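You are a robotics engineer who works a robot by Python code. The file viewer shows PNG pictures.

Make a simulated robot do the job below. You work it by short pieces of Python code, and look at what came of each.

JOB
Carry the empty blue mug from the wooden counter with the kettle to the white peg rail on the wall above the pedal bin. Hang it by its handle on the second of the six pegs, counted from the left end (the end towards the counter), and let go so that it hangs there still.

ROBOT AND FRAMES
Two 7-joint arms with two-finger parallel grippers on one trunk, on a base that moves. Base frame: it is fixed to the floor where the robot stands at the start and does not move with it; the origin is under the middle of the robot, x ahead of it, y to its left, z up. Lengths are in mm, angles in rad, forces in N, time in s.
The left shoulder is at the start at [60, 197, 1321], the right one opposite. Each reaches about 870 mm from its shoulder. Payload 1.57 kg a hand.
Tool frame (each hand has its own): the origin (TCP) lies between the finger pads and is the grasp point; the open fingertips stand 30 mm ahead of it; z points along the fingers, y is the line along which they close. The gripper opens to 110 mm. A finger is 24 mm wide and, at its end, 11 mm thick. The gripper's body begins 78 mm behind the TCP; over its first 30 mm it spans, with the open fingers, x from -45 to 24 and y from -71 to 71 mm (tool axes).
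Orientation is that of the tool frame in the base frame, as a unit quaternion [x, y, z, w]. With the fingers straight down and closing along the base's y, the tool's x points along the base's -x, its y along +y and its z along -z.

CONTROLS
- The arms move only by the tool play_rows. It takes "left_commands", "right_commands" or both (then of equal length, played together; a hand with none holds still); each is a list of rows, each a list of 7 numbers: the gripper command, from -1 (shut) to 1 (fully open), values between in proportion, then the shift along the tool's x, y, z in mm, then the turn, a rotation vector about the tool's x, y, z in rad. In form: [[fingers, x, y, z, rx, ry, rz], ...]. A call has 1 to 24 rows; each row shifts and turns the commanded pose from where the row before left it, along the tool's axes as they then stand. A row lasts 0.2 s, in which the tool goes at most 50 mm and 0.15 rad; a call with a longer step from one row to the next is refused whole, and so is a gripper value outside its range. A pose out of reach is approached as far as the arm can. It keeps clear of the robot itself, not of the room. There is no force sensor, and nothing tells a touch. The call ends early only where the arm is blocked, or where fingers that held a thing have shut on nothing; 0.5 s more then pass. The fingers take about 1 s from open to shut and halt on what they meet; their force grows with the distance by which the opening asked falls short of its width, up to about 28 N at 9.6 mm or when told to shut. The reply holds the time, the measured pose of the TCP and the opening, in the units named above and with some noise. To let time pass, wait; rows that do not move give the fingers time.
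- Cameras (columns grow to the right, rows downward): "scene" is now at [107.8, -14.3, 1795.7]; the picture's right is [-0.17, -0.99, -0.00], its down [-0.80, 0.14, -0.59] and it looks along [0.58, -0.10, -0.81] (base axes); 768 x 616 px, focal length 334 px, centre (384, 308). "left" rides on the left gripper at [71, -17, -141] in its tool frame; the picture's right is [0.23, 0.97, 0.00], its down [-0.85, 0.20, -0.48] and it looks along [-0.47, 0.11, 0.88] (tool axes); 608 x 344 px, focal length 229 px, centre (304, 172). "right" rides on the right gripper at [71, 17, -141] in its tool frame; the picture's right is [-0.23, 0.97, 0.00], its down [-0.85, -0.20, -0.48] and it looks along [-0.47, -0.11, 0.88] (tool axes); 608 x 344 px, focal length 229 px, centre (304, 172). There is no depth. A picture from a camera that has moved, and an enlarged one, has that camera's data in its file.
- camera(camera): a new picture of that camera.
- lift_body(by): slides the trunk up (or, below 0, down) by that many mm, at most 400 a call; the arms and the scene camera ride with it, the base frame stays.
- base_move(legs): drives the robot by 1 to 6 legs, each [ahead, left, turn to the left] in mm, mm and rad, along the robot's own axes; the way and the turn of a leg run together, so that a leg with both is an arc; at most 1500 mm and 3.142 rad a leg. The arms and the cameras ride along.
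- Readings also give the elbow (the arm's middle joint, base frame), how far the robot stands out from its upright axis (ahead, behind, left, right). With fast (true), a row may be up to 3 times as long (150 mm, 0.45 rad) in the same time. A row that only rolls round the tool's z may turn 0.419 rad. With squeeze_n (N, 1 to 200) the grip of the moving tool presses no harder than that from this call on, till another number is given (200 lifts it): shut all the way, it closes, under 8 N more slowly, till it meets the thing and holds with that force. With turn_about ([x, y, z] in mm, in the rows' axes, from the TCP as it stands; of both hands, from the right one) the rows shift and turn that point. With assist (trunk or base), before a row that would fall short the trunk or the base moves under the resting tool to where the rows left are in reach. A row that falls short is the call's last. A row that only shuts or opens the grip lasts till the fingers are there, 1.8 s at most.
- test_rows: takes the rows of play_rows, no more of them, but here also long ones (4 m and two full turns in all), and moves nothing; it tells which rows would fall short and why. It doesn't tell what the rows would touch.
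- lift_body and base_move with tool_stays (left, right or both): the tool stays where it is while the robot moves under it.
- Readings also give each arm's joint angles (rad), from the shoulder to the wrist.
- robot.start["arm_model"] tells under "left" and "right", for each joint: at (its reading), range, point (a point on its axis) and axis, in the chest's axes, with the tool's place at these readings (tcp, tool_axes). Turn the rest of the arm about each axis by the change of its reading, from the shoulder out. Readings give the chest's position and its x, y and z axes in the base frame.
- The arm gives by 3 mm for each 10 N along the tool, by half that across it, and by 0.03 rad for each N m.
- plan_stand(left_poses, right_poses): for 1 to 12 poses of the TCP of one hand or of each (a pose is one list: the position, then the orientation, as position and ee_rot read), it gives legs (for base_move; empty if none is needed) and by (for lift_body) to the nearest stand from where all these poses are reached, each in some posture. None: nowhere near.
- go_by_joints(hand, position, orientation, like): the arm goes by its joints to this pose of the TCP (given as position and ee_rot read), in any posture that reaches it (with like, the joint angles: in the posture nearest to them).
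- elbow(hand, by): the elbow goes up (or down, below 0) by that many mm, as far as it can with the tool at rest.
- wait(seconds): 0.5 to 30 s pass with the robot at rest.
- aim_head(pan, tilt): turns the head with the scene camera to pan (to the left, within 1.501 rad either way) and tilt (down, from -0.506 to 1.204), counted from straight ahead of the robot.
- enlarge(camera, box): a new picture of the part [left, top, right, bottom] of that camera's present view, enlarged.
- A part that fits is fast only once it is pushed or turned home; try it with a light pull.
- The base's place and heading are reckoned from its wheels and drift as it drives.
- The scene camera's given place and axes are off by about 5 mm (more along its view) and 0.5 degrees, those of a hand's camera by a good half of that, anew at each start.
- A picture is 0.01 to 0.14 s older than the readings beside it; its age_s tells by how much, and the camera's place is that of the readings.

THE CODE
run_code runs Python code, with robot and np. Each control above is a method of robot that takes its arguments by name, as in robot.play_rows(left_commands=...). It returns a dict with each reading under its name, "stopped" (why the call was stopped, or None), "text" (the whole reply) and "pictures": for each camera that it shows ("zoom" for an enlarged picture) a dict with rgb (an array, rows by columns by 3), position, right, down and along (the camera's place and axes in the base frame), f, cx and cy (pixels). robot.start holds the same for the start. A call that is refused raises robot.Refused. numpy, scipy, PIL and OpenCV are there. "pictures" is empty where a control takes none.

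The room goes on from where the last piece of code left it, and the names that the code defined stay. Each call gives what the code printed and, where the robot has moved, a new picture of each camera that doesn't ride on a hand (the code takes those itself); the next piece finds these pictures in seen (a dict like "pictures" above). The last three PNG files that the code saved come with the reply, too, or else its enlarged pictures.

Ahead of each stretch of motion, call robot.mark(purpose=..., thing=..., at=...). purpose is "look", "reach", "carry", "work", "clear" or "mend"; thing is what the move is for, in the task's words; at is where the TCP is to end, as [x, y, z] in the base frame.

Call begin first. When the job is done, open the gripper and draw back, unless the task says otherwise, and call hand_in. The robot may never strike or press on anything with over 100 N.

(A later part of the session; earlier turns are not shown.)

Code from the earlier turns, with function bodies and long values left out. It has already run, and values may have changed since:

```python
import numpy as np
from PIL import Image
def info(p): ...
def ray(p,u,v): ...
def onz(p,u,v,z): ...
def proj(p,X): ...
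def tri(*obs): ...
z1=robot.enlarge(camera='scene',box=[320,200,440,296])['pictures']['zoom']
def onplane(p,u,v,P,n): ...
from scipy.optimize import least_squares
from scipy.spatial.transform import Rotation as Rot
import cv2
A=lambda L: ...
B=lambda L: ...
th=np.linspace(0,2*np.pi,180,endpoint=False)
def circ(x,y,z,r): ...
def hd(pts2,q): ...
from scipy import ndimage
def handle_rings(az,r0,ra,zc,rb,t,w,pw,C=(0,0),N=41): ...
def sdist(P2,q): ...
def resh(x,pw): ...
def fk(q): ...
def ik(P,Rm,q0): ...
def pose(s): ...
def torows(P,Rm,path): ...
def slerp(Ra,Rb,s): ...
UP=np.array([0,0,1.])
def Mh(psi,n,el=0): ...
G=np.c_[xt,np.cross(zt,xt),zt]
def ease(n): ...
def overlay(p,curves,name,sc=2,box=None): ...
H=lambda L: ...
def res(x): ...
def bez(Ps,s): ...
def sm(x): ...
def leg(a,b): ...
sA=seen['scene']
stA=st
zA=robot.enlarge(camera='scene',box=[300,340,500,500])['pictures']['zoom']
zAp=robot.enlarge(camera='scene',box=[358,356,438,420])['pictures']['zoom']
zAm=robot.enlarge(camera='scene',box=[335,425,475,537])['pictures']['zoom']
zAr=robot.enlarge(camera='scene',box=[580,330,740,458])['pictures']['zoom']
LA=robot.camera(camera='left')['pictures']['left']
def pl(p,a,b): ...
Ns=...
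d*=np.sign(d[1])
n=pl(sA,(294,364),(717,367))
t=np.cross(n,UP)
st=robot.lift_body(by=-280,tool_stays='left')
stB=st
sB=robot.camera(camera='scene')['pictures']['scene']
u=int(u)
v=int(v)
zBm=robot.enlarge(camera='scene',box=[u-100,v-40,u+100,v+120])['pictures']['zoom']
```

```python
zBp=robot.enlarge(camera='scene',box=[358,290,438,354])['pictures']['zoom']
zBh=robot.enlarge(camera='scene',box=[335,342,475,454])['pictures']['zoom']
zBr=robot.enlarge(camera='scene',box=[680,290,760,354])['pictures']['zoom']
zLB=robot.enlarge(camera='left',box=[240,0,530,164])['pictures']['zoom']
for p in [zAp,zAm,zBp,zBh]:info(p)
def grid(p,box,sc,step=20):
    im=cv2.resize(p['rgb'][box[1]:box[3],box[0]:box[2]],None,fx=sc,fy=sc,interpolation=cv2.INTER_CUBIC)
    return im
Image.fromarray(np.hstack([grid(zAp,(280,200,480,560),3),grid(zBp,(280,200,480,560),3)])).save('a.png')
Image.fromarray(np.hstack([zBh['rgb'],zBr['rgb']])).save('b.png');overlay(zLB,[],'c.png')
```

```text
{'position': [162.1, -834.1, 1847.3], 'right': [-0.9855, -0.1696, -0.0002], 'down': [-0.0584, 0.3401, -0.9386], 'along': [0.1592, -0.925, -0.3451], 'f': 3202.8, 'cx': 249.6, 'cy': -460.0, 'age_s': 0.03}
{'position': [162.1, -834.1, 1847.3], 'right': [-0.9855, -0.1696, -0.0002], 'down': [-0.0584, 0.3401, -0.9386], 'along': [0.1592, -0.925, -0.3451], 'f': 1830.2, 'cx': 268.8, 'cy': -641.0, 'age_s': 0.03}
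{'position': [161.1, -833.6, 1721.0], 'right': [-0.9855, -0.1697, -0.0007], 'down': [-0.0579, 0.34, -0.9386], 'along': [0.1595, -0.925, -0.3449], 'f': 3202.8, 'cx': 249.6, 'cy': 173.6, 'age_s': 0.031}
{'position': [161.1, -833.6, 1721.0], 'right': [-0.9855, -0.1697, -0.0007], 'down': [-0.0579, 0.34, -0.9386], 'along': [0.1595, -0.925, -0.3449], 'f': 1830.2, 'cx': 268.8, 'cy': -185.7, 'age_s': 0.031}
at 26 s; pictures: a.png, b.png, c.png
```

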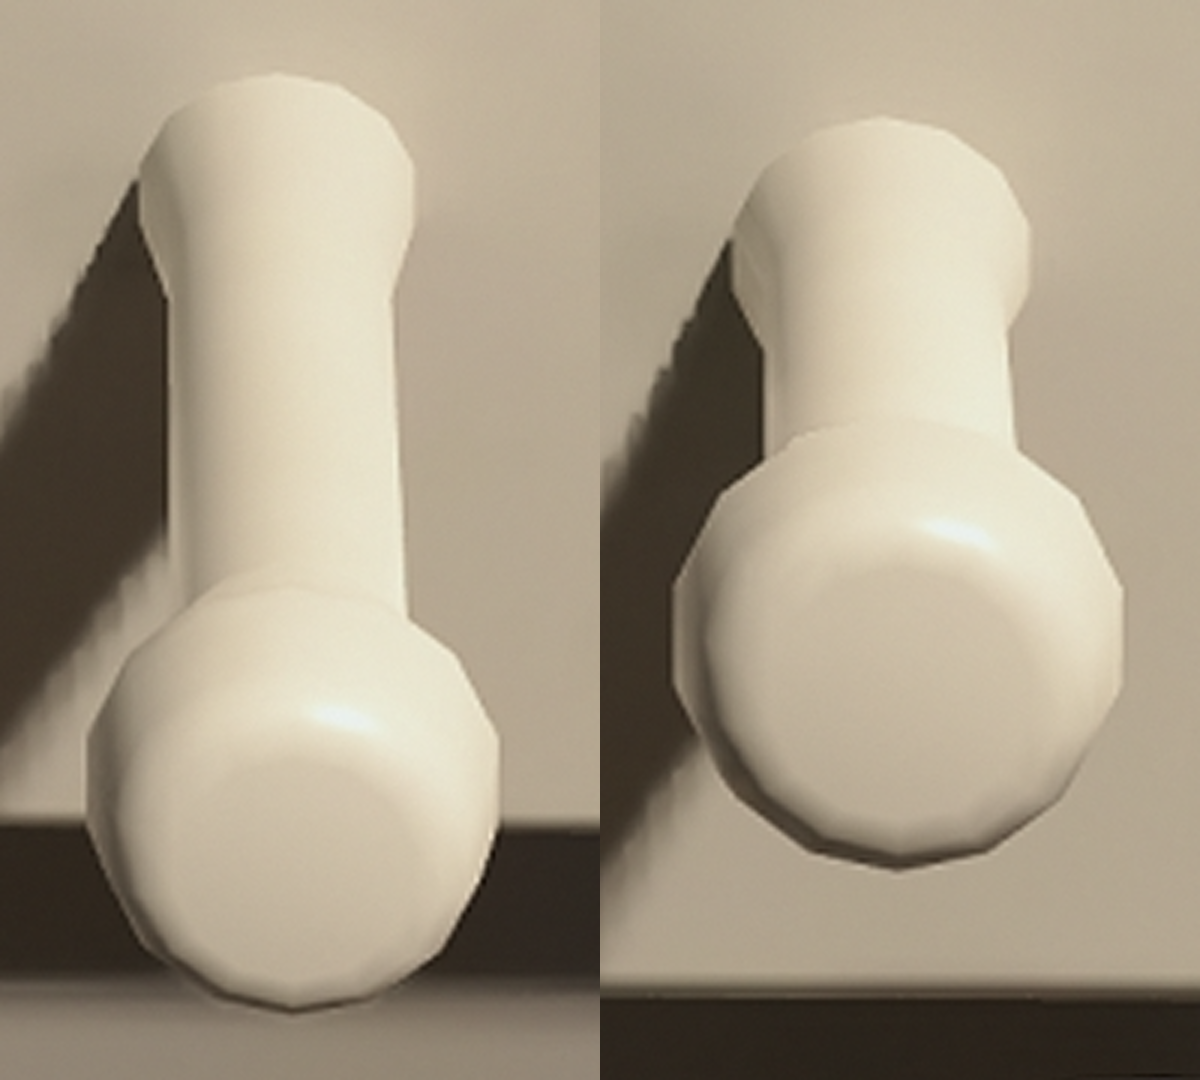

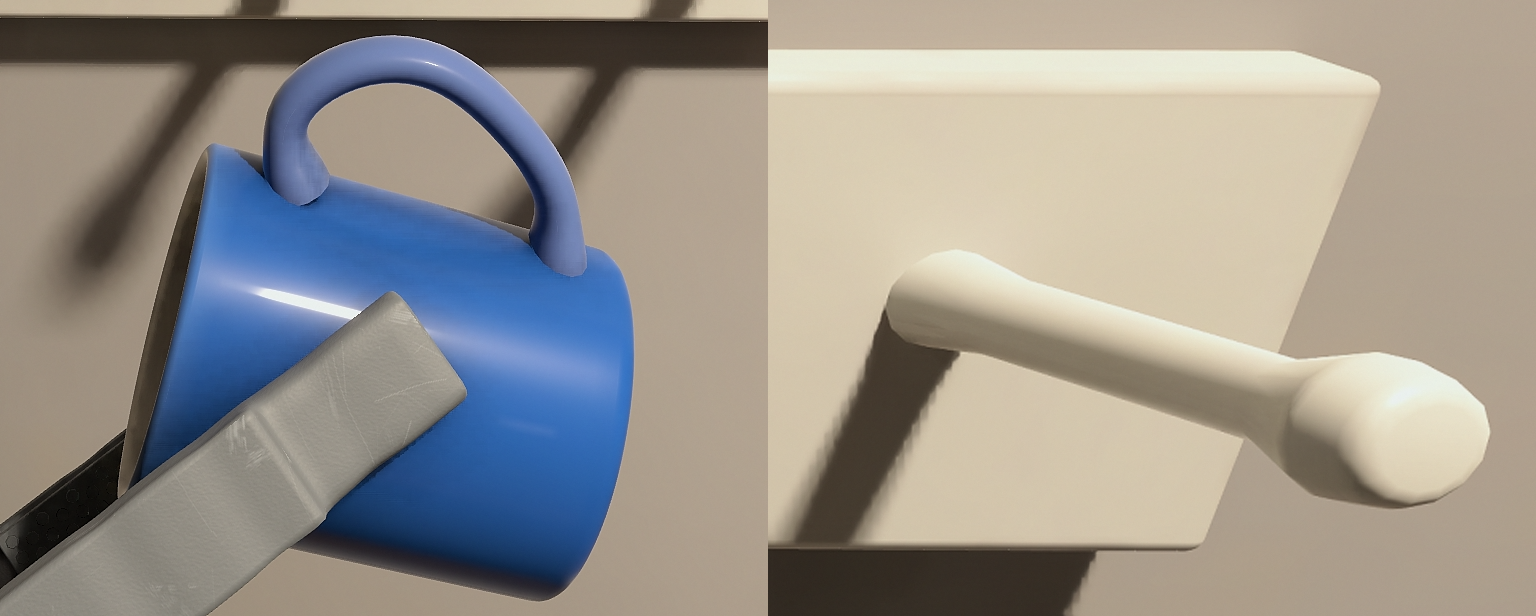

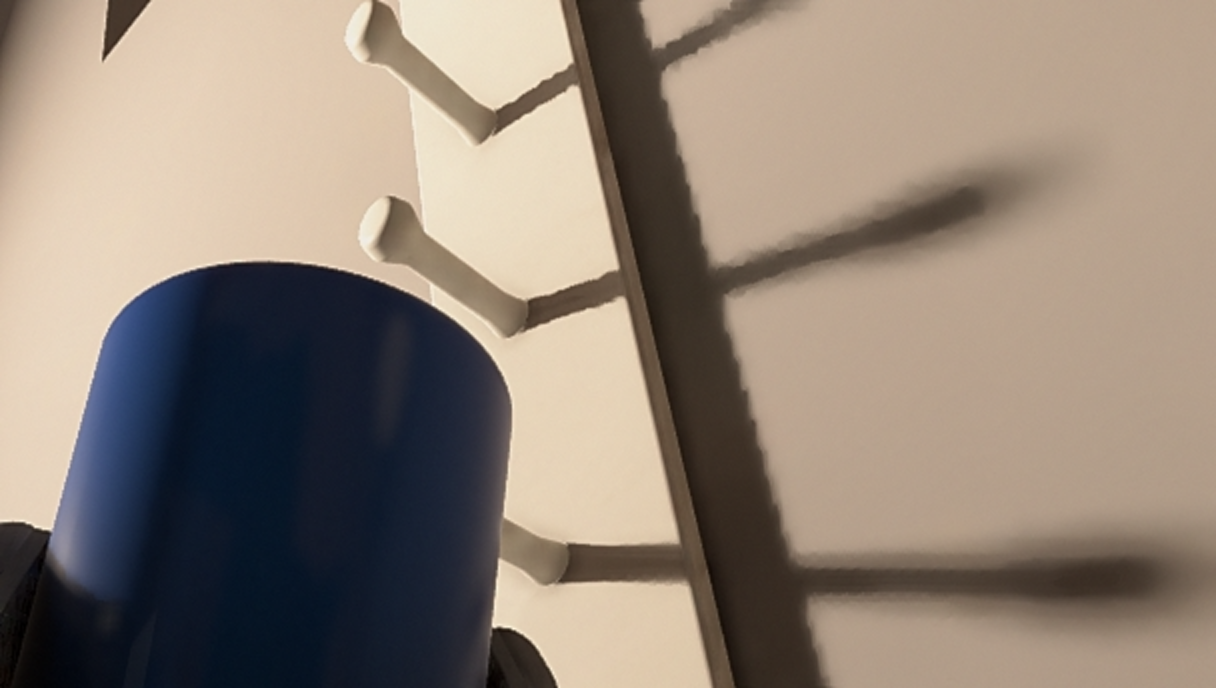

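```python
a3=lambda u,v:(zAp,280+u/3,200+v/3); b3=lambda u,v:(zBp,280+(u-600)/3,200+v/3)
K,e=tri(a3(293,781),b3(897.5,635.5));print('knob',K,e)
Kl,_=tri(a3(87,786),b3(672,636));Kr,_=tri(a3(499,777),b3(1123,635));print('flat width',np.linalg.norm(Kl-Kr),np.linalg.norm(Kl-Kr)/np.cos(np.pi/14))
Rt,e=tri(a3(277,198),b3(881.5,256));print('root',Rt,e,tri(a3(276,74),b3(882,118)))
Fc,e=tri(a3(296,878),b3(900,692));print('face',Fc,e)
dp=(K-Rt);Lp=np.linalg.norm(dp);dp/=Lp;print(Lp,dp,np.degrees(np.arcsin(dp[2])),(Fc-Rt)@dp)
K3,e=tri((zA,672,248),(zBm,1377/2,218/2));K1,e1=tri((zA,79,242),(zBm,85/2,212/2));print(K1,K3,np.linalg.norm(K1-K3)/2,(K1-K3)/np.linalg.norm(K1-K3))
sp=(K3-K1)/2
print('in hand cam',[ (proj(zLB,K+sp*i)*2).round() for i in range(4)],[(proj(zLB,Rt+sp*i)*2).round() for i in range(4)])
def bluemask(p):
    im=p['rgb'].astype(float);return cv2.GaussianBlur(im[...,2]-im[...,0],(0,0),0.7)
from skimage import measure
```

```text
knob [  218.31889891 -1286.29756149  1513.92476182] [0.4, 0.4]
flat width 23.53817192340569 24.143499872445783
root [  228.51292777 -1355.99913112  1506.50526554] [0.3, 0.3] (array([  228.83447248, -1357.46578513,  1514.67486385]), [0.3, 0.3])
face [  216.66073712 -1274.76269494  1516.07589625] [0.4, 0.4]
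70.83273224727141 [-0.14391692  0.98403051  0.10474672] 6.012574143056548 82.6473546822631
[  342.89366213 -1269.12458384  1512.83487609] [   93.69332791 -1306.52516922  1513.78683019] 125.99654417688656 [ 0.98891734  0.14841909 -0.0037777 ]
in hand cam [array([455., 845.]), array([424., 504.]), array([401., 252.]), array([383.,  59.])] [array([594., 881.]), array([547., 571.]), array([511., 334.]), array([484., 149.])]
Traceback (most recent call last):
  File "code19", line 12, in <module>
    from skimage import measure
ModuleNotFoundError: No module named 'skimage'
at 26 s; pictures: none, as the robot has not moved
```

```python
Image.fromarray(grid(zAm,(100,20,660,610),2)).save('a.png');Image.fromarray(grid(zBh,(100,20,660,610),2)).save('b.png')
```

```text
at 26 s; pictures: a.png, b.png
```

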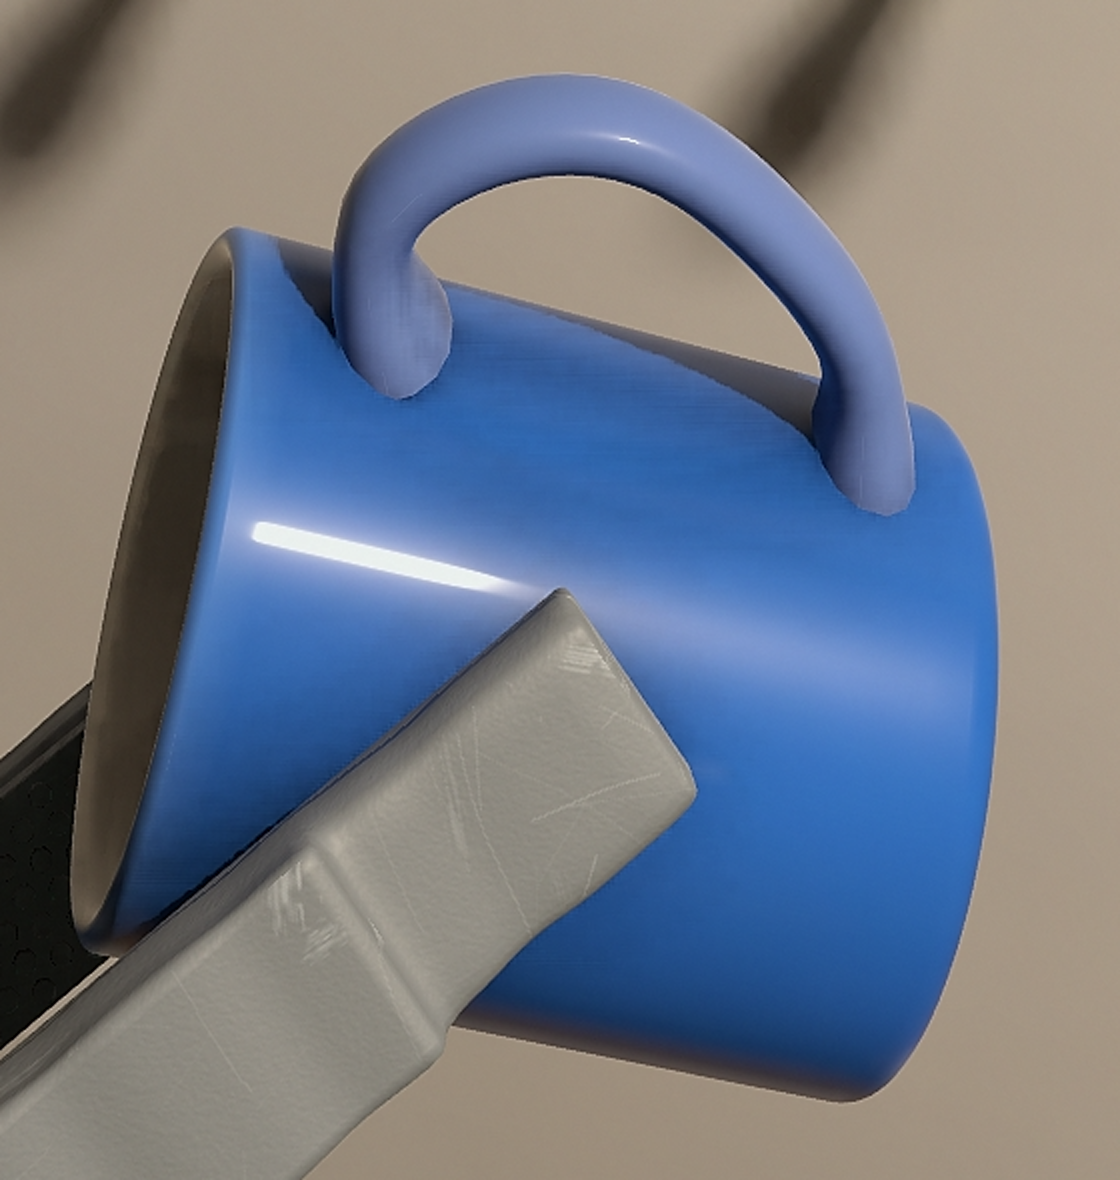

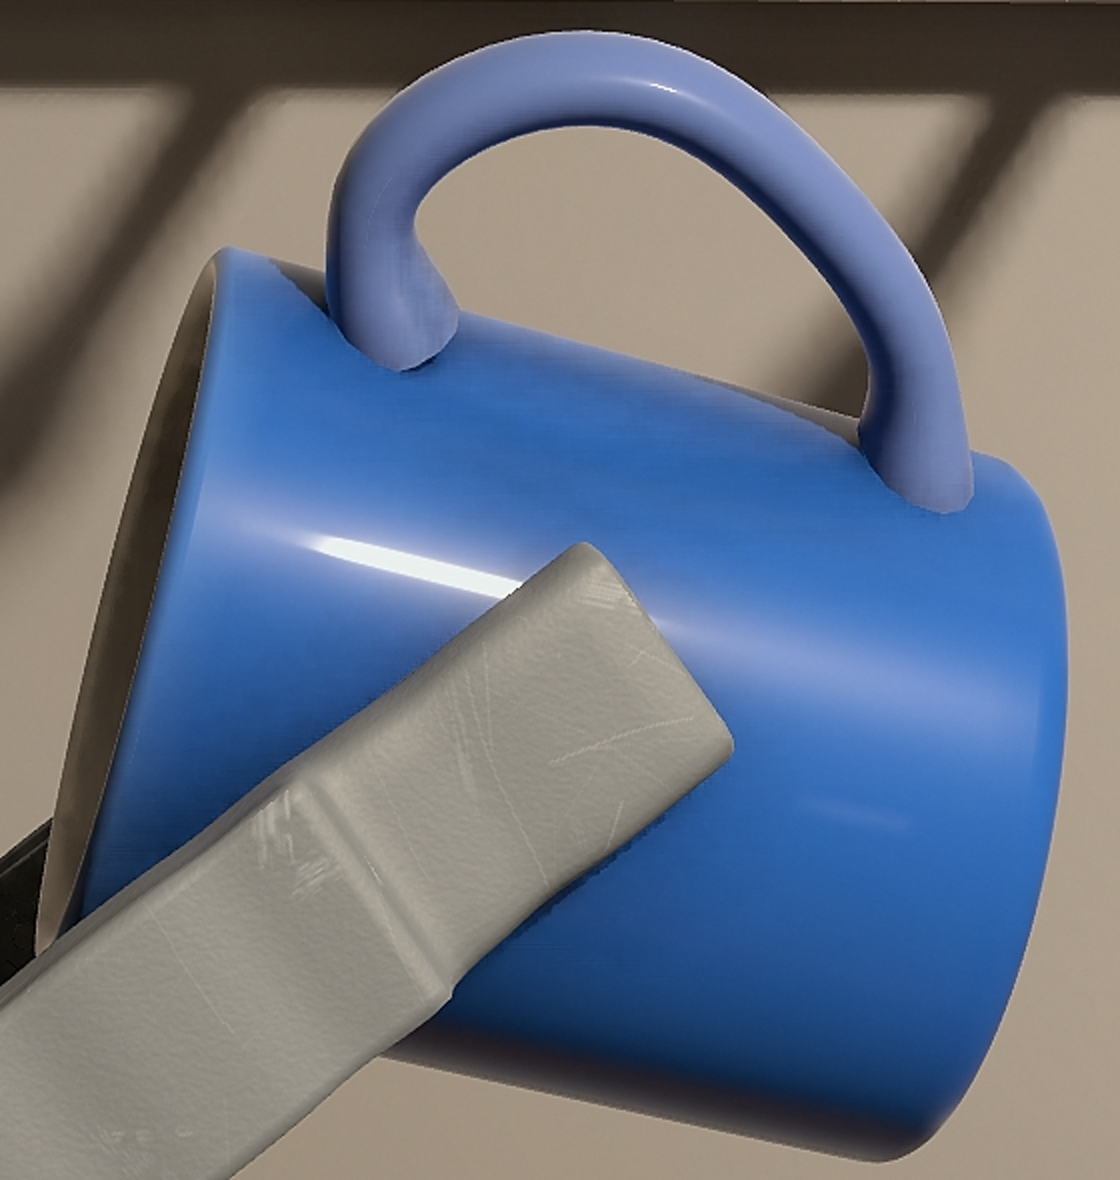

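```python
from scipy.interpolate import CubicSpline
C2=lambda L:np.array([(100+u/2,20+v/2) for u,v in L])
def snap(p,pts,n=None,w=3):
    pts=np.array(pts,float);s=np.r_[0,np.cumsum(np.linalg.norm(np.diff(pts,axis=0),axis=1))]
    c=CubicSpline(s,pts);ss=np.linspace(0,s[-1],n or max(3,int(s[-1]/14)));out=[]
    im=cv2.GaussianBlur(p['rgb'].astype(np.float32),(0,0),0.7)
    for t in ss:
        q=c(t);d=c(t,1);d/=np.linalg.norm(d);nn=np.array([-d[1],d[0]]);k=np.arange(-w,w+.01,.1)
        pr=0
        for j in(-1,0,1):
            xy=q+j*d+k[:,None]*nn-0.5
            pr=pr+np.stack([ndimage.map_coordinates(im[...,ch],[xy[:,1],xy[:,0]],order=1) for ch in range(3)],1)
        g=np.linalg.norm(ndimage.gaussian_filter1d(pr,5,axis=0,order=1,mode='nearest'),axis=1)
        out.append(q+k[np.argmax(g)]*nn)
    return np.array(out)
OB={}
OB['A']=dict(p=zAm,st=stA,
 body=np.vstack([snap(zAm,C2(l)) for l in[[(250,231),(325,250)],[(460,285),(640,331),(805,374)],[(925,409),(965,450),(990,540),(998,660),(985,810),(950,970),(905,1065),(850,1102)],[(820,1098),(650,1064),(470,1027)],[(222,236),(180,320),(140,460),(105,610),(78,780),(71,890),(85,945)]]]),
 rim=snap(zAm,C2([(233,280),(226,400),(200,560),(165,730),(130,860),(105,915)])),
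 han=np.vstack([snap(zAm,C2(l)) for l in[[(337,230),(357,170),(410,122),(490,86),(570,74),(660,92),(740,142),(820,220),(875,295),(903,385)],[(420,232),(470,197),(530,179),(580,175),(650,192),(710,228),(770,286),(815,348)]]]))
OB['B']=dict(p=zBh,st=stB,
 body=np.vstack([snap(zBh,C2(l)) for l in[[(240,249),(265,257)],[(475,314),(660,365),(760,392)],[(985,454),(1025,476),(1055,540),(1068,660),(1058,800),(1025,970),(975,1090),(930,1142),(880,1162)],[(850,1158),(620,1109),(400,1061)],[(213,256),(170,350),(125,500),(85,660),(55,800)]]]),
 rim=snap(zBh,C2([(214,290),(195,400),(160,570),(120,750),(85,890)])),
 han=np.vstack([snap(zBh,C2(l)) for l in[[(327,250),(338,170),(400,95),(490,46),(590,30),(690,50),(780,105),(860,185),(925,275),(958,370)],[(420,205),(470,160),(530,132),(590,125),(660,140),(730,183),(800,253),(850,320),(868,370)]]]))
angs=np.radians(np.linspace(-85,85,9))
def mugmodel(x):
    R1,R0,Hh,rf,rr,t,w=x[6:13];rad=x[13:22]
    def ring(a,r): return np.c_[r*np.cos(th),np.full_like(th,a),r*np.sin(th)]
    body=[ring(47-2+2*np.sin(q),R1-2+2*np.cos(q)) for q in np.linspace(0,np.pi/2,4)]+[ring(47-Hh+rf-rf*np.sin(q),R0-rf+rf*np.cos(q)) for q in np.linspace(0,np.pi/2,6)]
    s=np.radians(np.linspace(-85,85,45));r=CubicSpline(angs,rad)(s)
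    h=39+r*np.cos(s);a=r*np.sin(s);dh=np.gradient(h);da=np.gradient(a);nn=np.hypot(dh,da)
    q=np.linspace(0,2*np.pi,32,endpoint=False)
    han=np.stack([h[:,None]+(da/nn)[:,None]*t*np.cos(q),a[:,None]-(dh/nn)[:,None]*t*np.cos(q),np.ones(45)[:,None]*w*np.sin(q)],-1)
    return np.vstack(body),ring(47,rr),han
PB,RB=pose(stB)
def mugpose(x,s):
    P,Rm=pose(s);return P+Rm@x[:3],Rm@G.T@Rot.from_rotvec(x[3:6]/100).as_matrix()
def resm(x):
    body,rim,han=mugmodel(x);o=[]
    for k,ob in OB.items():
        C,M=mugpose(x,ob['st']);p=ob['p']
        o+=[hd(proj(p,body@M.T+C),ob['body']),hd(proj(p,rim@M.T+C),ob['rim']),sdist(proj(p,han@M.T+C),ob['han'])]
    return np.concatenate(o)
x0=np.r_[0,0,12,0,0,0,39.5,39,95,5,37.5,4,7,np.full(9,32.)]
f=least_squares(lambda x:resm(x-1000),x0+1000,diff_step=3e-5,loss='soft_l1',f_scale=0.5);xm=f.x-1000
print(xm.round(2),np.sqrt(np.mean(f.fun**2)),np.abs(f.fun).max())
body,rim,han=mugmodel(xm);C,M=mugpose(xm,stB);print(C,M.round(3))
hp=han.reshape(-1,3)[:,:2]
def clear2(h,a): return min(np.hypot(hp[:,0]-h,hp[:,1]-a).min(),h-(xm[6]+(xm[7]-xm[6])*(47-a)/xm[8]))
for a_ in range(-8,17,2):
    hs=np.arange(45,65,.1);c=[clear2(h,a_) for h in hs];print(a_,round(hs[np.argmax(c)],1),round(2*max(c),1))
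overlay(zBh,[rim[::2]@M.T+C,han[::3].reshape(-1,3)@M.T+C],'a.png')
PA,_=pose(stA);zAs=dict(zAm);zAs['position']=zAm['position']+PB-PA
for a_,b_ in[((400,399),(402,371)),((887,516),(947,514)),((533,821),(551,764))]:
    X,e=tri((zAs,*C2([a_])[0]),(zBh,*C2([b_])[0]));print(M.T@(X-C),RB.T@(X-PB),e)
```

```text
[-1.750e+00  5.920e+00  2.950e+01 -9.000e-02  3.720e+00 -2.400e-01
  3.979e+01  3.828e+01  9.540e+01  4.800e+00  3.825e+01  9.710e+00
 -0.000e+00  3.211e+01  3.358e+01  3.316e+01  3.337e+01  3.473e+01
  3.194e+01  3.460e+01  3.125e+01  3.169e+01] 1.5984183674164771 8.23376569558137
[  196.59727503 -1168.91556296  1466.61642254] [[-0.236  0.956 -0.176]
 [-0.174  0.136  0.975]
 [ 0.956  0.261  0.134]]
-8 49.2 20.6
-6 49.8 21.7
-4 50.4 22.8
-2 51.0 23.8
0 50.7 23.3
2 50.2 22.2
4 49.9 21.5
6 49.5 20.7
8 49.2 20.1
10 48.0 17.5
12 46.3 14.0
14 46.0 10.5
16 46.3 6.7
[37.68430485 26.09351794  8.69237608] [-40.89683511 -18.87083705  34.8907441 ] [0.1, 0.1]
[ 36.38293605 -34.5353526    7.54566372] [  5.38033763 -17.24130407  74.06517911] [0.1, 0.1]
[18.03520582  6.61472572 45.78701733] [ -3.72593743 -43.07561503  21.70075027] [0.1, 0.1]
at 26 s; pictures: a.png
```

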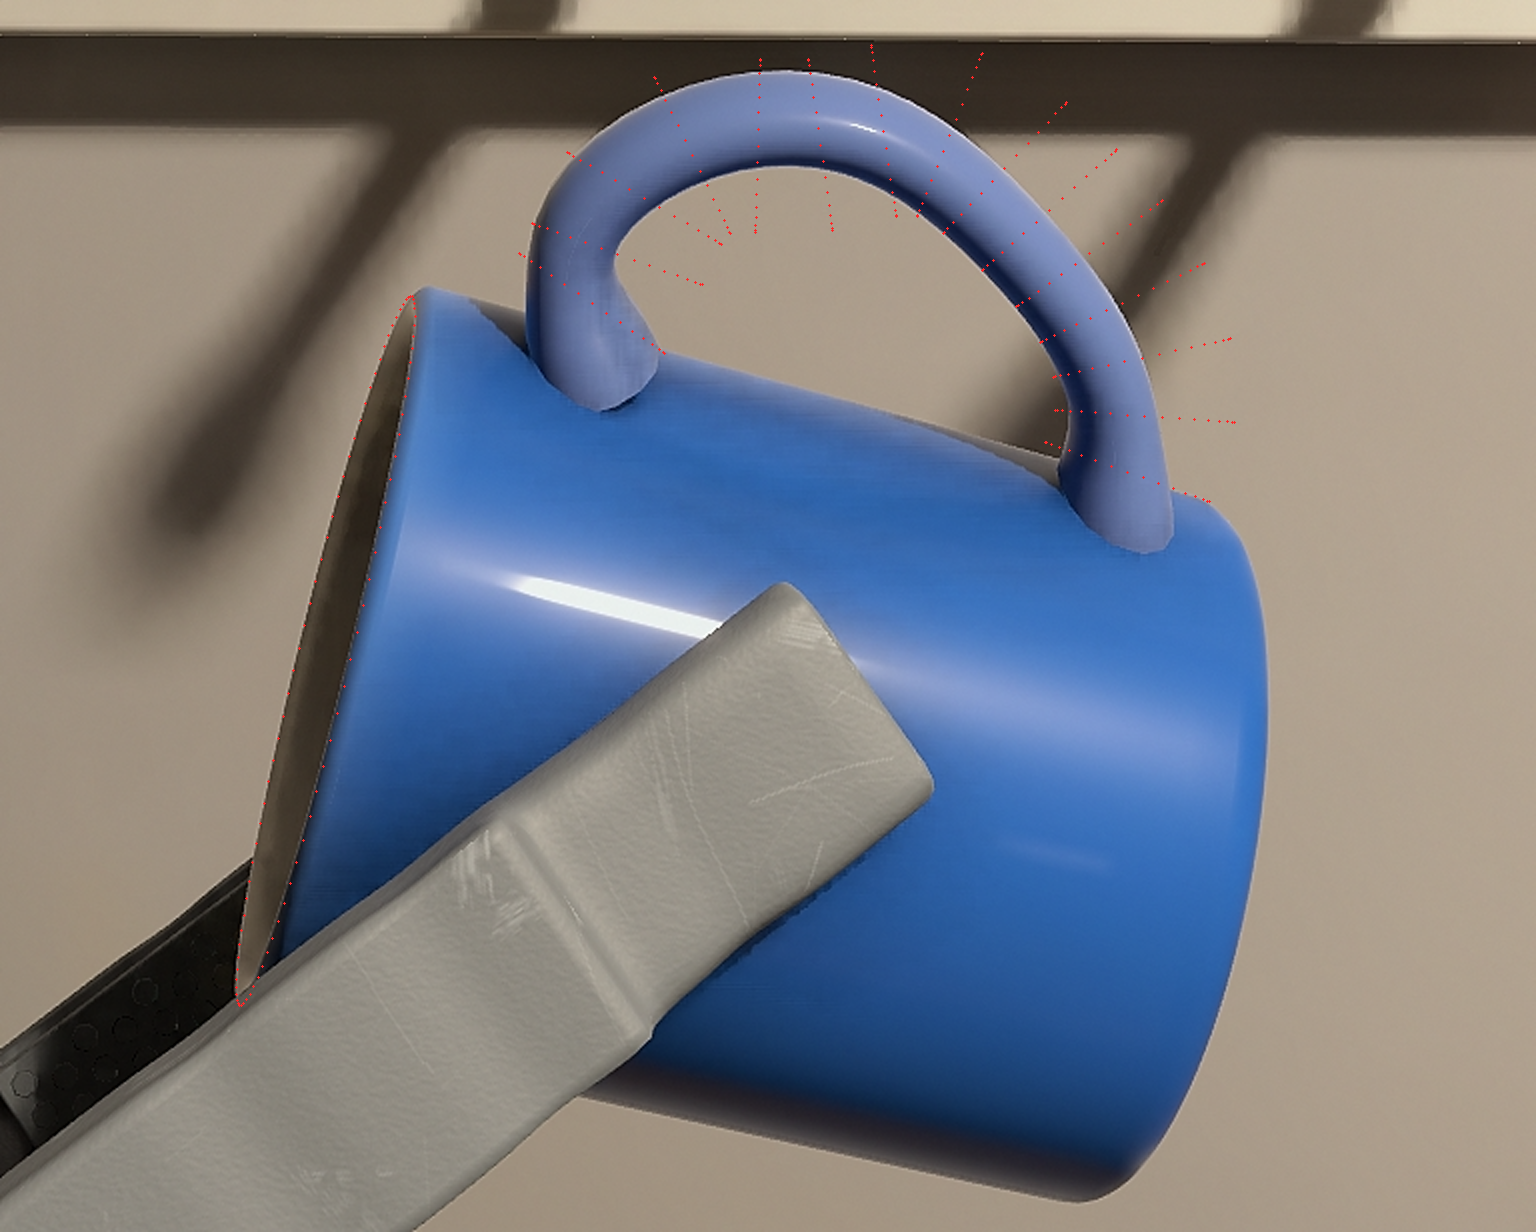

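```python
def hpoly(P2):
    c=P2.mean(1);d=np.gradient(c,axis=0);n=np.c_[-d[:,1],d[:,0]];n/=np.linalg.norm(n,axis=1)[:,None]
    m=P2.shape[1];u=(P2[:,0]-P2[:,m//2])/2;v=(P2[:,m//4]-P2[:,3*m//4])/2
    a=(u*n).sum(1);b=(v*n).sum(1);r=np.hypot(a,b);e=(u*a[:,None]+v*b[:,None])/r[:,None]
    return np.r_[c+e,(c-e)[::-1]]
def sdist(P2,q):
    h=hpoly(P2).astype(np.float32)
    return np.array([cv2.pointPolygonTest(h,(float(a),float(b)),True) for a,b in q])
x0=xm.copy();x0[11:13]=[4,7];x0[13:]=31
f=least_squares(lambda x:resm(x-1000),x0+1000,diff_step=3e-5,loss='soft_l1',f_scale=0.5);xm=f.x-1000
np.set_printoptions(suppress=True)
print(xm.round(2),np.sqrt(np.mean(f.fun**2)),np.abs(f.fun).max())
body,rim,han=mugmodel(xm);C,M=mugpose(xm,stB);print(C,M.round(3))
hp=han.reshape(-1,3)[:,:2]
for a_ in range(-8,13,2):
    hs=np.arange(45,65,.1);c=[clear2(h,a_) for h in hs];print(a_,round(hs[np.argmax(c)],1),round(2*max(c),1))
overlay(zBh,[rim[::2]@M.T+C,han[::3].reshape(-1,3)@M.T+C],'a.png',box=(200,0,660,320))
CA,MA=mugpose(xm,stA);overlay(zAm,[rim[::2]@MA.T+CA,han[::3].reshape(-1,3)@MA.T+CA],'b.png',box=(200,0,660,320))
```

```text
[-1.45  7.9  29.43 -0.2   5.79 -0.16 40.04 38.3  95.86  4.65 38.89  4.59
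  7.51 31.03 29.88 28.45 28.81 31.77 34.97 36.59 35.99 28.58] 0.7645670018751868 4.980146524743531
[  196.98271892 -1170.35469466  1465.28561748] [[-0.232  0.956 -0.18 ]
 [-0.194  0.135  0.972]
 [ 0.953  0.26   0.154]]
-8 49.5 20.9
-6 50.2 22.1
-4 50.8 23.2
-2 51.4 24.3
0 51.9 25.4
2 52.4 26.3
4 52.9 27.2
6 53.2 27.8
8 53.4 28.0
10 53.3 27.7
12 52.9 26.9
at 26 s; pictures: a.png, b.png
```

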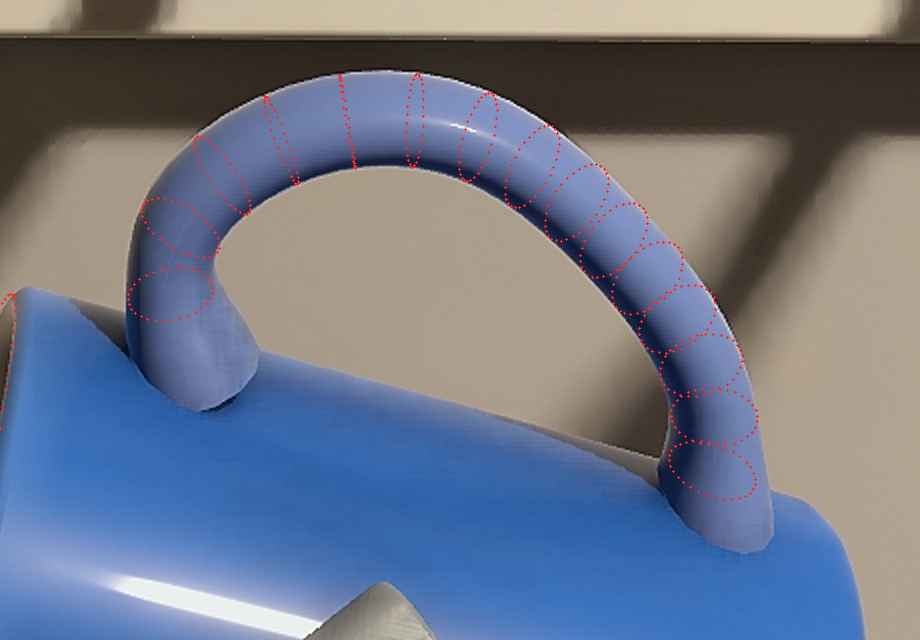

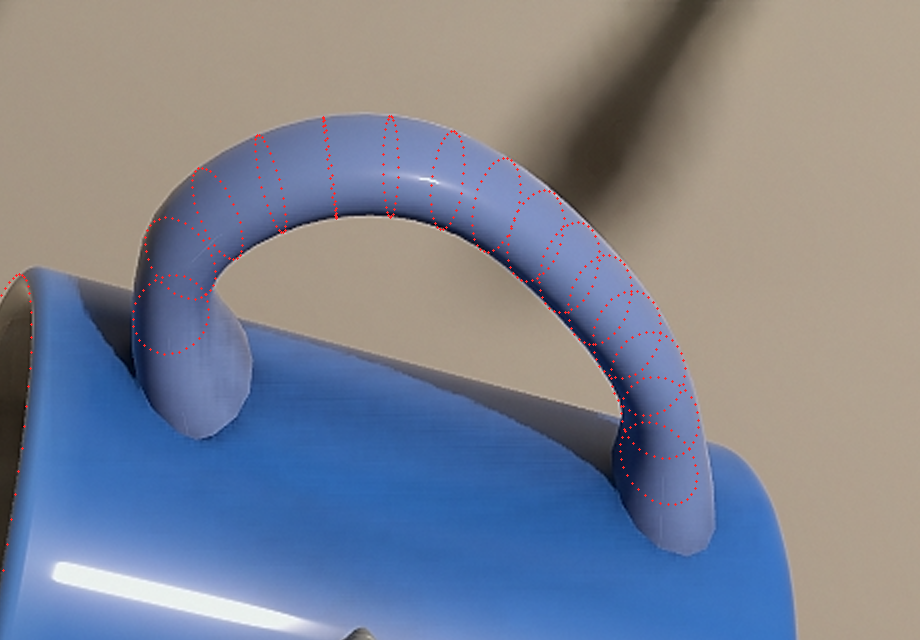

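```python
nW=np.array([dp[0],dp[1],0]);nW/=np.linalg.norm(nW);rW=np.cross(UP,nW)
def edge(pa,pb):
    # horizontal edge along the wall, seen in both views: returns (out from root, height from root)
    A_=[];b_=[]
    for p,u,v in(pa,pb):
        o,d=ray(p,u,v);n=np.cross(d,rW);A_.append([n@nW,n@UP]);b_.append(n@(o-Rt))
    return np.linalg.solve(A_,b_)
for p in(zAp,zBp):
    col=p['rgb'][:,520:560].astype(float).mean((1,2));g=np.abs(ndimage.gaussian_filter1d(col,1.5,order=1))
    print([(i,round(g[i],1)) for i in range(1,len(g)-1) if g[i]>g[i-1] and g[i]>g[i+1] and g[i]>1.5])
for com in[(3,-4),(4,-6),(3,-8)]:
    best=max(((np.hypot(h-com[0],a_-com[1]),h,a_) for h in np.arange(50,64,.1) for a_ in np.arange(0,25,.5) if clear2(h,a_)>=7))
    print(com,best,90-np.degrees(np.arctan2(best[2]-com[1],best[1]-com[0])))
Image.fromarray(zBp['rgb']).save('a.png')
```

```text
[(40, np.float64(13.2)), (75, np.float64(1.5)), (93, np.float64(4.6)), (475, np.float64(19.9)), (531, np.float64(9.6)), (540, np.float64(3.5))]
[(44, np.float64(14.1)), (81, np.float64(4.0)), (85, np.float64(4.2)), (529, np.float64(16.6)), (568, np.float64(9.2)), (606, np.float64(4.7)), (613, np.float64(3.7))]
(3, -4) (np.float64(59.069873878314795), np.float64(60.00000000000014), np.float64(11.5)) 74.78741713137954
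(4, -6) (np.float64(58.69190744898325), np.float64(59.70000000000014), np.float64(12.5)) 71.62679229489696
(3, -8) (np.float64(60.292122205143976), np.float64(59.70000000000014), np.float64(12.5)) 70.12244035228605
at 26 s; pictures: a.png
```

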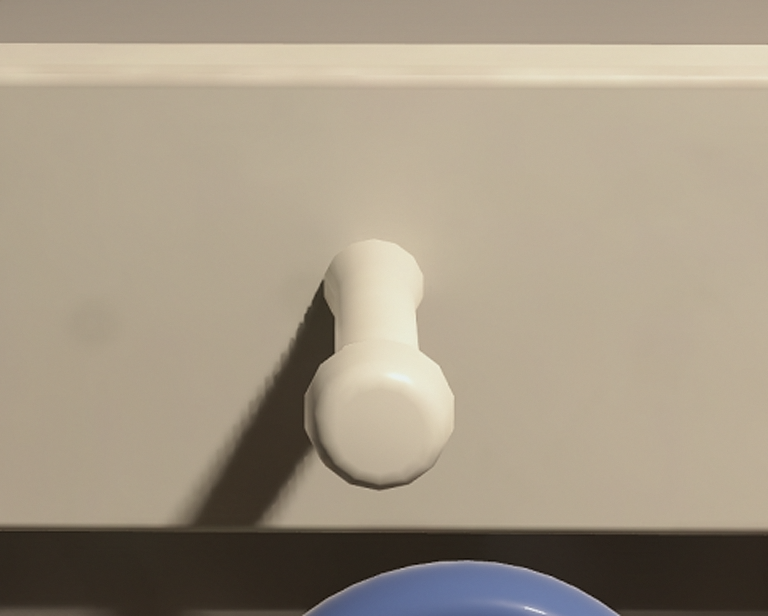

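```python
print('top back',edge((zAp,540,40.5),(zBp,540,44.5)),'bottom front',edge((zAp,540,475.5),(zBp,540,529.5)),'top front',edge((zAp,540,93.5),(zBp,540,85.5)))
Mt=Mh(np.radians(72),nW,0.03)
TM=G.T@Rot.from_rotvec(xm[3:6]/100).as_matrix()  # mug in tool
Rt_=Mt@TM.T
hole=np.array([53.4,8,0]);seat=np.array([59.7,12.5,0])
def tcp_for(pt,s): return Rt+dp*s-Mt@pt-Rt_@xm[:3]
Pfin=tcp_for(seat,51)
Cf=Pfin+Rt_@xm[:3]
for half in(38.4,46,55):
    print(half,[np.round([(X:=Cf+Rt_@(np.array([x,half+t,z])-[0,0,12])-Rt)@nW,X[2]]).tolist() for x,t,z in[(-12,0,30),(-12,11,30),(12,11,30),(-12,18,-5),(-12,22,-60)]])
P,Rm=pose(st)
way=[(-1,tcp_for(hole,135),Rt_),(-1,tcp_for(hole,98),Rt_),(-1,tcp_for(hole,60),Rt_),(-1,Pfin,Rt_),(-1,Pfin-Rt_[:,2]*85+nW*10,Rt_),(-1,Pfin-Rt_[:,2]*140+nW*70,Rt_)]
print(P,[w[1].round(1) for w in way],Rot.from_matrix(Rm.T@Rt_).as_rotvec())
print(robot.test_rows(left_commands=torows(P,Rm,way))['text'])
ch=np.array(st['chest position']);CAx=np.array(st['chest axes']);q=np.array(st['left_joint angles'])
for _,p,R_ in way:
    q,e=ik(CAx@(p-ch),CAx@R_,q);print(q.round(2),round(e,3))
```

```text
top back [-17.18696546  39.50901398] bottom front [ -2.68723905 -49.062176  ] top front [-1.18969275 37.19210779]
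38.4 [[9.0, -55.0], [-1.0, -60.0], [6.0, -79.0], [5.0, -78.0], [20.0, -104.0]]
46 [[2.0, -58.0], [-8.0, -63.0], [-1.0, -82.0], [-2.0, -81.0], [13.0, -107.0]]
55 [[-6.0, -62.0], [-16.0, -67.0], [-9.0, -86.0], [-10.0, -85.0], [5.0, -111.0]]
[  215.3 -1147.8  1456. ] [array([  237.5, -1199.7,  1456.9]), array([  242.9, -1236.1,  1453. ]), array([  248.3, -1273.5,  1449.1]), array([  247.3, -1282.5,  1440.7]), array([  311.7, -1233.6,  1403.7]), array([  345.6, -1149. ,  1379.7])] [0.0842812  0.04583053 0.10204128]
every row is in reach
[ 0.93  0.29  1.    1.99 -1.17 -1.38  1.32] 0.0
[ 0.82  0.43  0.96  1.85 -1.23 -1.29  1.31] 0.0
[ 0.71  0.56  0.91  1.69 -1.3  -1.22  1.34] 0.0
[ 0.68  0.6   0.9   1.66 -1.32 -1.21  1.33] 0.0
[ 0.88  0.56  0.86  1.84 -1.38 -1.41  1.3 ] 0.0
[ 1.1   0.42  0.83  2.11 -1.44 -1.65  1.24] 0.0
at 26 s; pictures: scene
```

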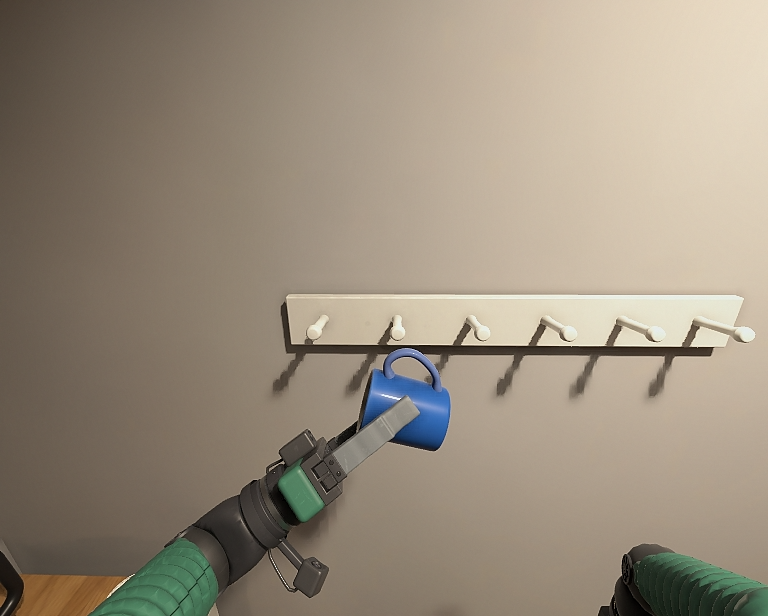

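```python
ct=np.array([0,0,12.]);offw=RB@(xm[:3]-ct);print(offw)
def tcp_for(pt,s): return Rt+dp*s-Mt@pt-Rt_@ct-offw
robot.mark(purpose='carry',thing='blue mug',at=tcp_for(seat,51).round().tolist())
P,Rm=pose(st);P1=tcp_for(hole,100)
path=[(-1,bez([P,tcp_for(hole,140),P1],s),slerp(Rm,Rt_,min(1,1.3*s))) for s in ease(8)]
st=robot.play_rows(left_commands=torows(P,Rm,path));print(st['text'],P1)
def look(name='a.png'):
    z=robot.enlarge(camera='scene',box=[335,305,475,417]);p=z['pictures']['zoom']
    P,Rm=pose(st);C=P+Rm@ct+offw;M=Rm@TM
    overlay(p,[rim[::3]@M.T+C,han[::4,::2].reshape(-1,3)@M.T+C,body[-360:-180:3]@M.T+C,K[None]],name)
    return p,C,M
zC,Cc,Mc=look();stC=st;info(zC)
```

```text
[ -9.62268503 -16.07503862   4.14576756]
clock: 28.5
left_position: [240.8, -1234.7, 1453.8]
left_ee_rot: [-0.459, -0.265, 0.848, -0.01]
left_width: 76.8
left_joint angles: [0.909, 0.471, 1.087, 1.864, -1.265, -1.241, 1.29]
left_elbow: [464.5, -833.8, 1463.4]
right_position: [-103.4, -1118.1, 1051.4]
right_ee_rot: [0.645, 0.764, 0.001, -0.001]
right_width: 110.0
right_joint angles: [0.113, 0.162, -0.262, 2.222, 0.061, 0.766, -0.415]
right_elbow: [-48.0, -880.2, 1492.8]
left joints allow a turn about the tool's z of: [4.363, -1.745]
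trunk travel left (down, up): [-689.0, 301.0]
robot x, y, heading: [143.4, -704.7, -1.404]
stands out: [596.0, 328.0, 369.0, 381.0]
chest position: [140.5, -708.7, 1194.1]
chest axes: [[0.168, -0.9858, -0.0024], [0.9858, 0.168, 0.0], [0.0004, -0.0024, 1.0]]
head pan, tilt: [0.002, 0.351] [  241.60692225 -1233.15109984  1454.37152915]
{'position': [162.4, -834.5, 1721.1], 'right': [-0.9855, -0.1697, -0.0001], 'down': [-0.0586, 0.3404, -0.9385], 'along': [0.1593, -0.9248, -0.3454], 'f': 1830.2, 'cx': 268.8, 'cy': 17.3, 'age_s': 0.043}
at 29 s; pictures: scene, a.png
```

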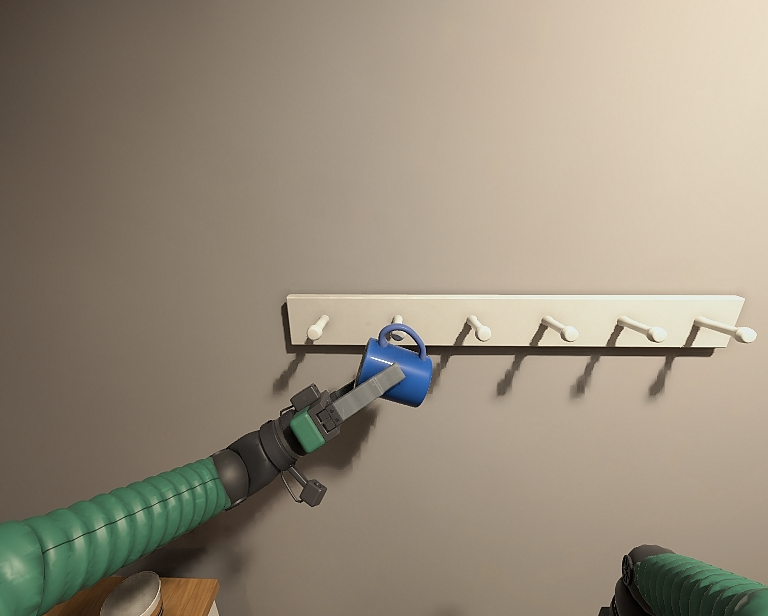

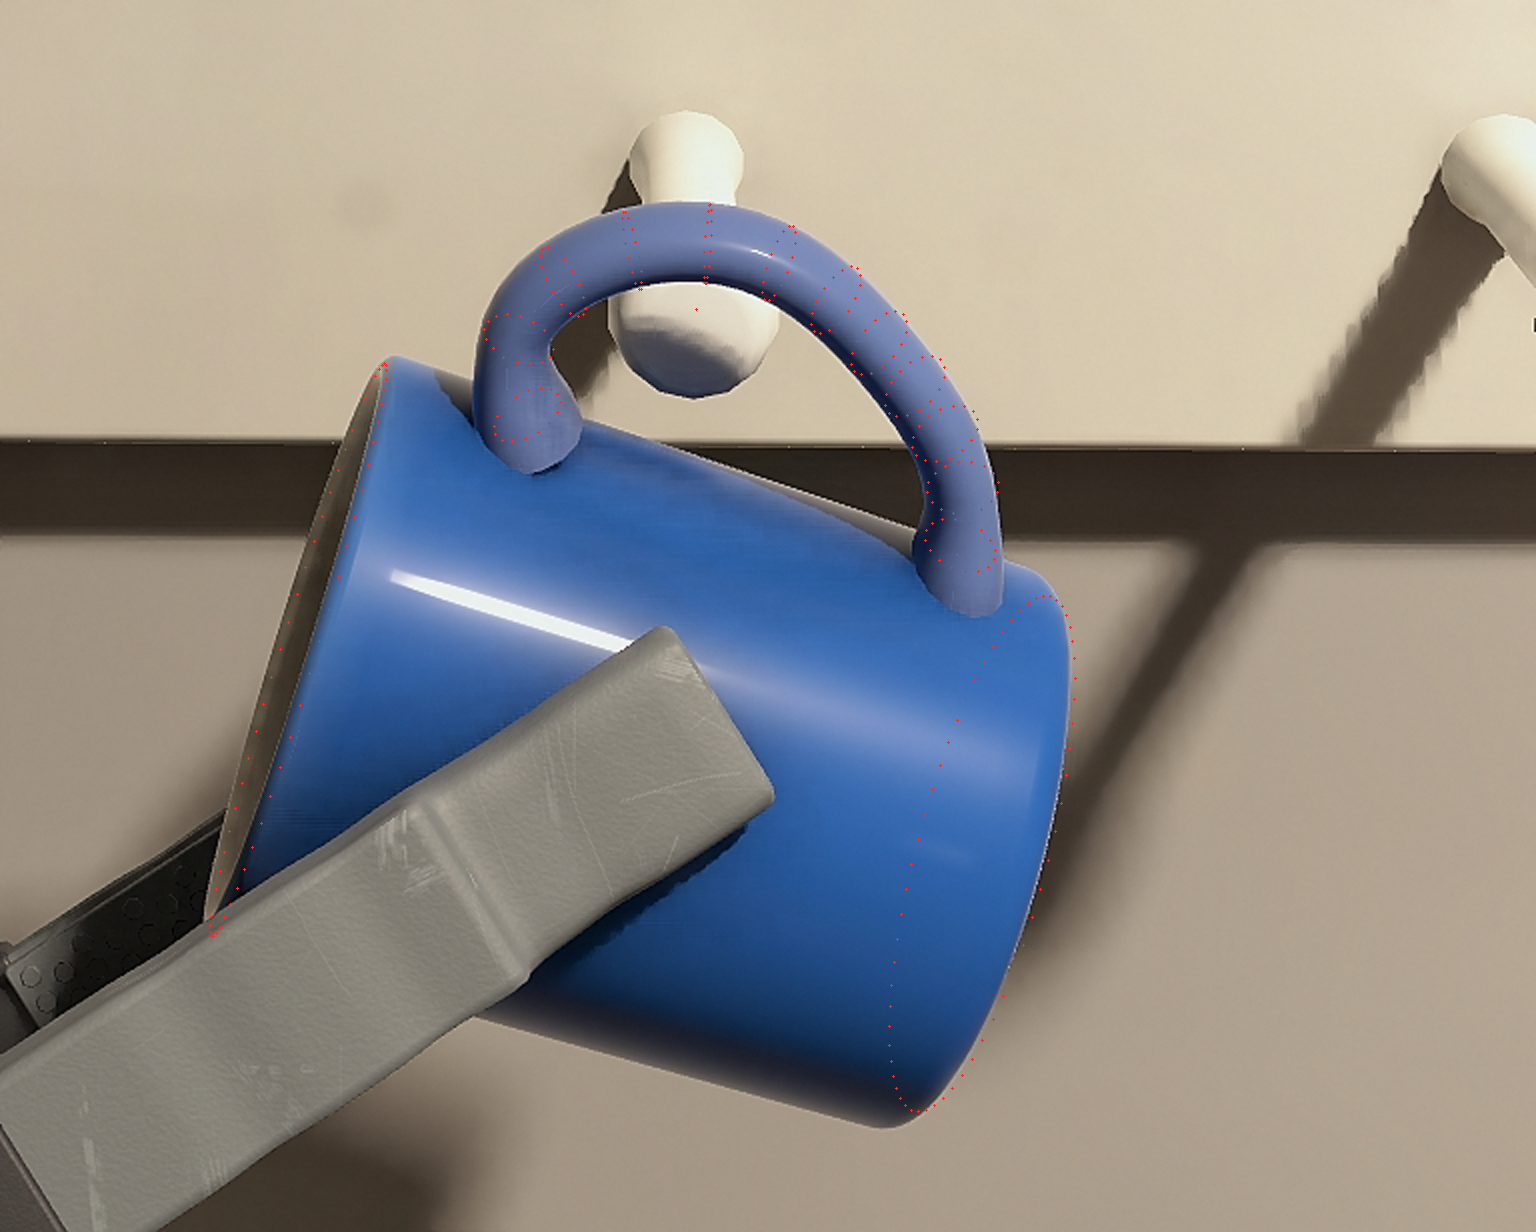

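```python
def report(C,M):
    H_=C+M@hole;s=(H_-Rt)@dp;e=H_-(Rt+dp*s);print('s',round(s,1),'hole off axis: right',round(e@rW,1),'up',round(e[2],1))
    return s
report(Cc,Mc)
P,Rm=pose(st)
d=(Rt+dp*74)-(Cc+Mc@hole)+rW*0.3-UP*0.2
path=[(-1,P+d*s,Rm) for s in ease(5)]
st=robot.play_rows(left_commands=torows(P,Rm,path));print(st['stopped'],st['left_position'],P+d,st['left_width'])
zD,Cd,Md=look();report(Cd,Md)
```

```text
s 98.5 hole off axis: right 0.8 up -0.4
None [245.5, -1257.9, 1451.6] [  244.83760655 -1258.74768161  1451.38759232] 76.8
s 74.9 hole off axis: right -0.4 up -0.1
at 30 s; pictures: scene, a.png
```

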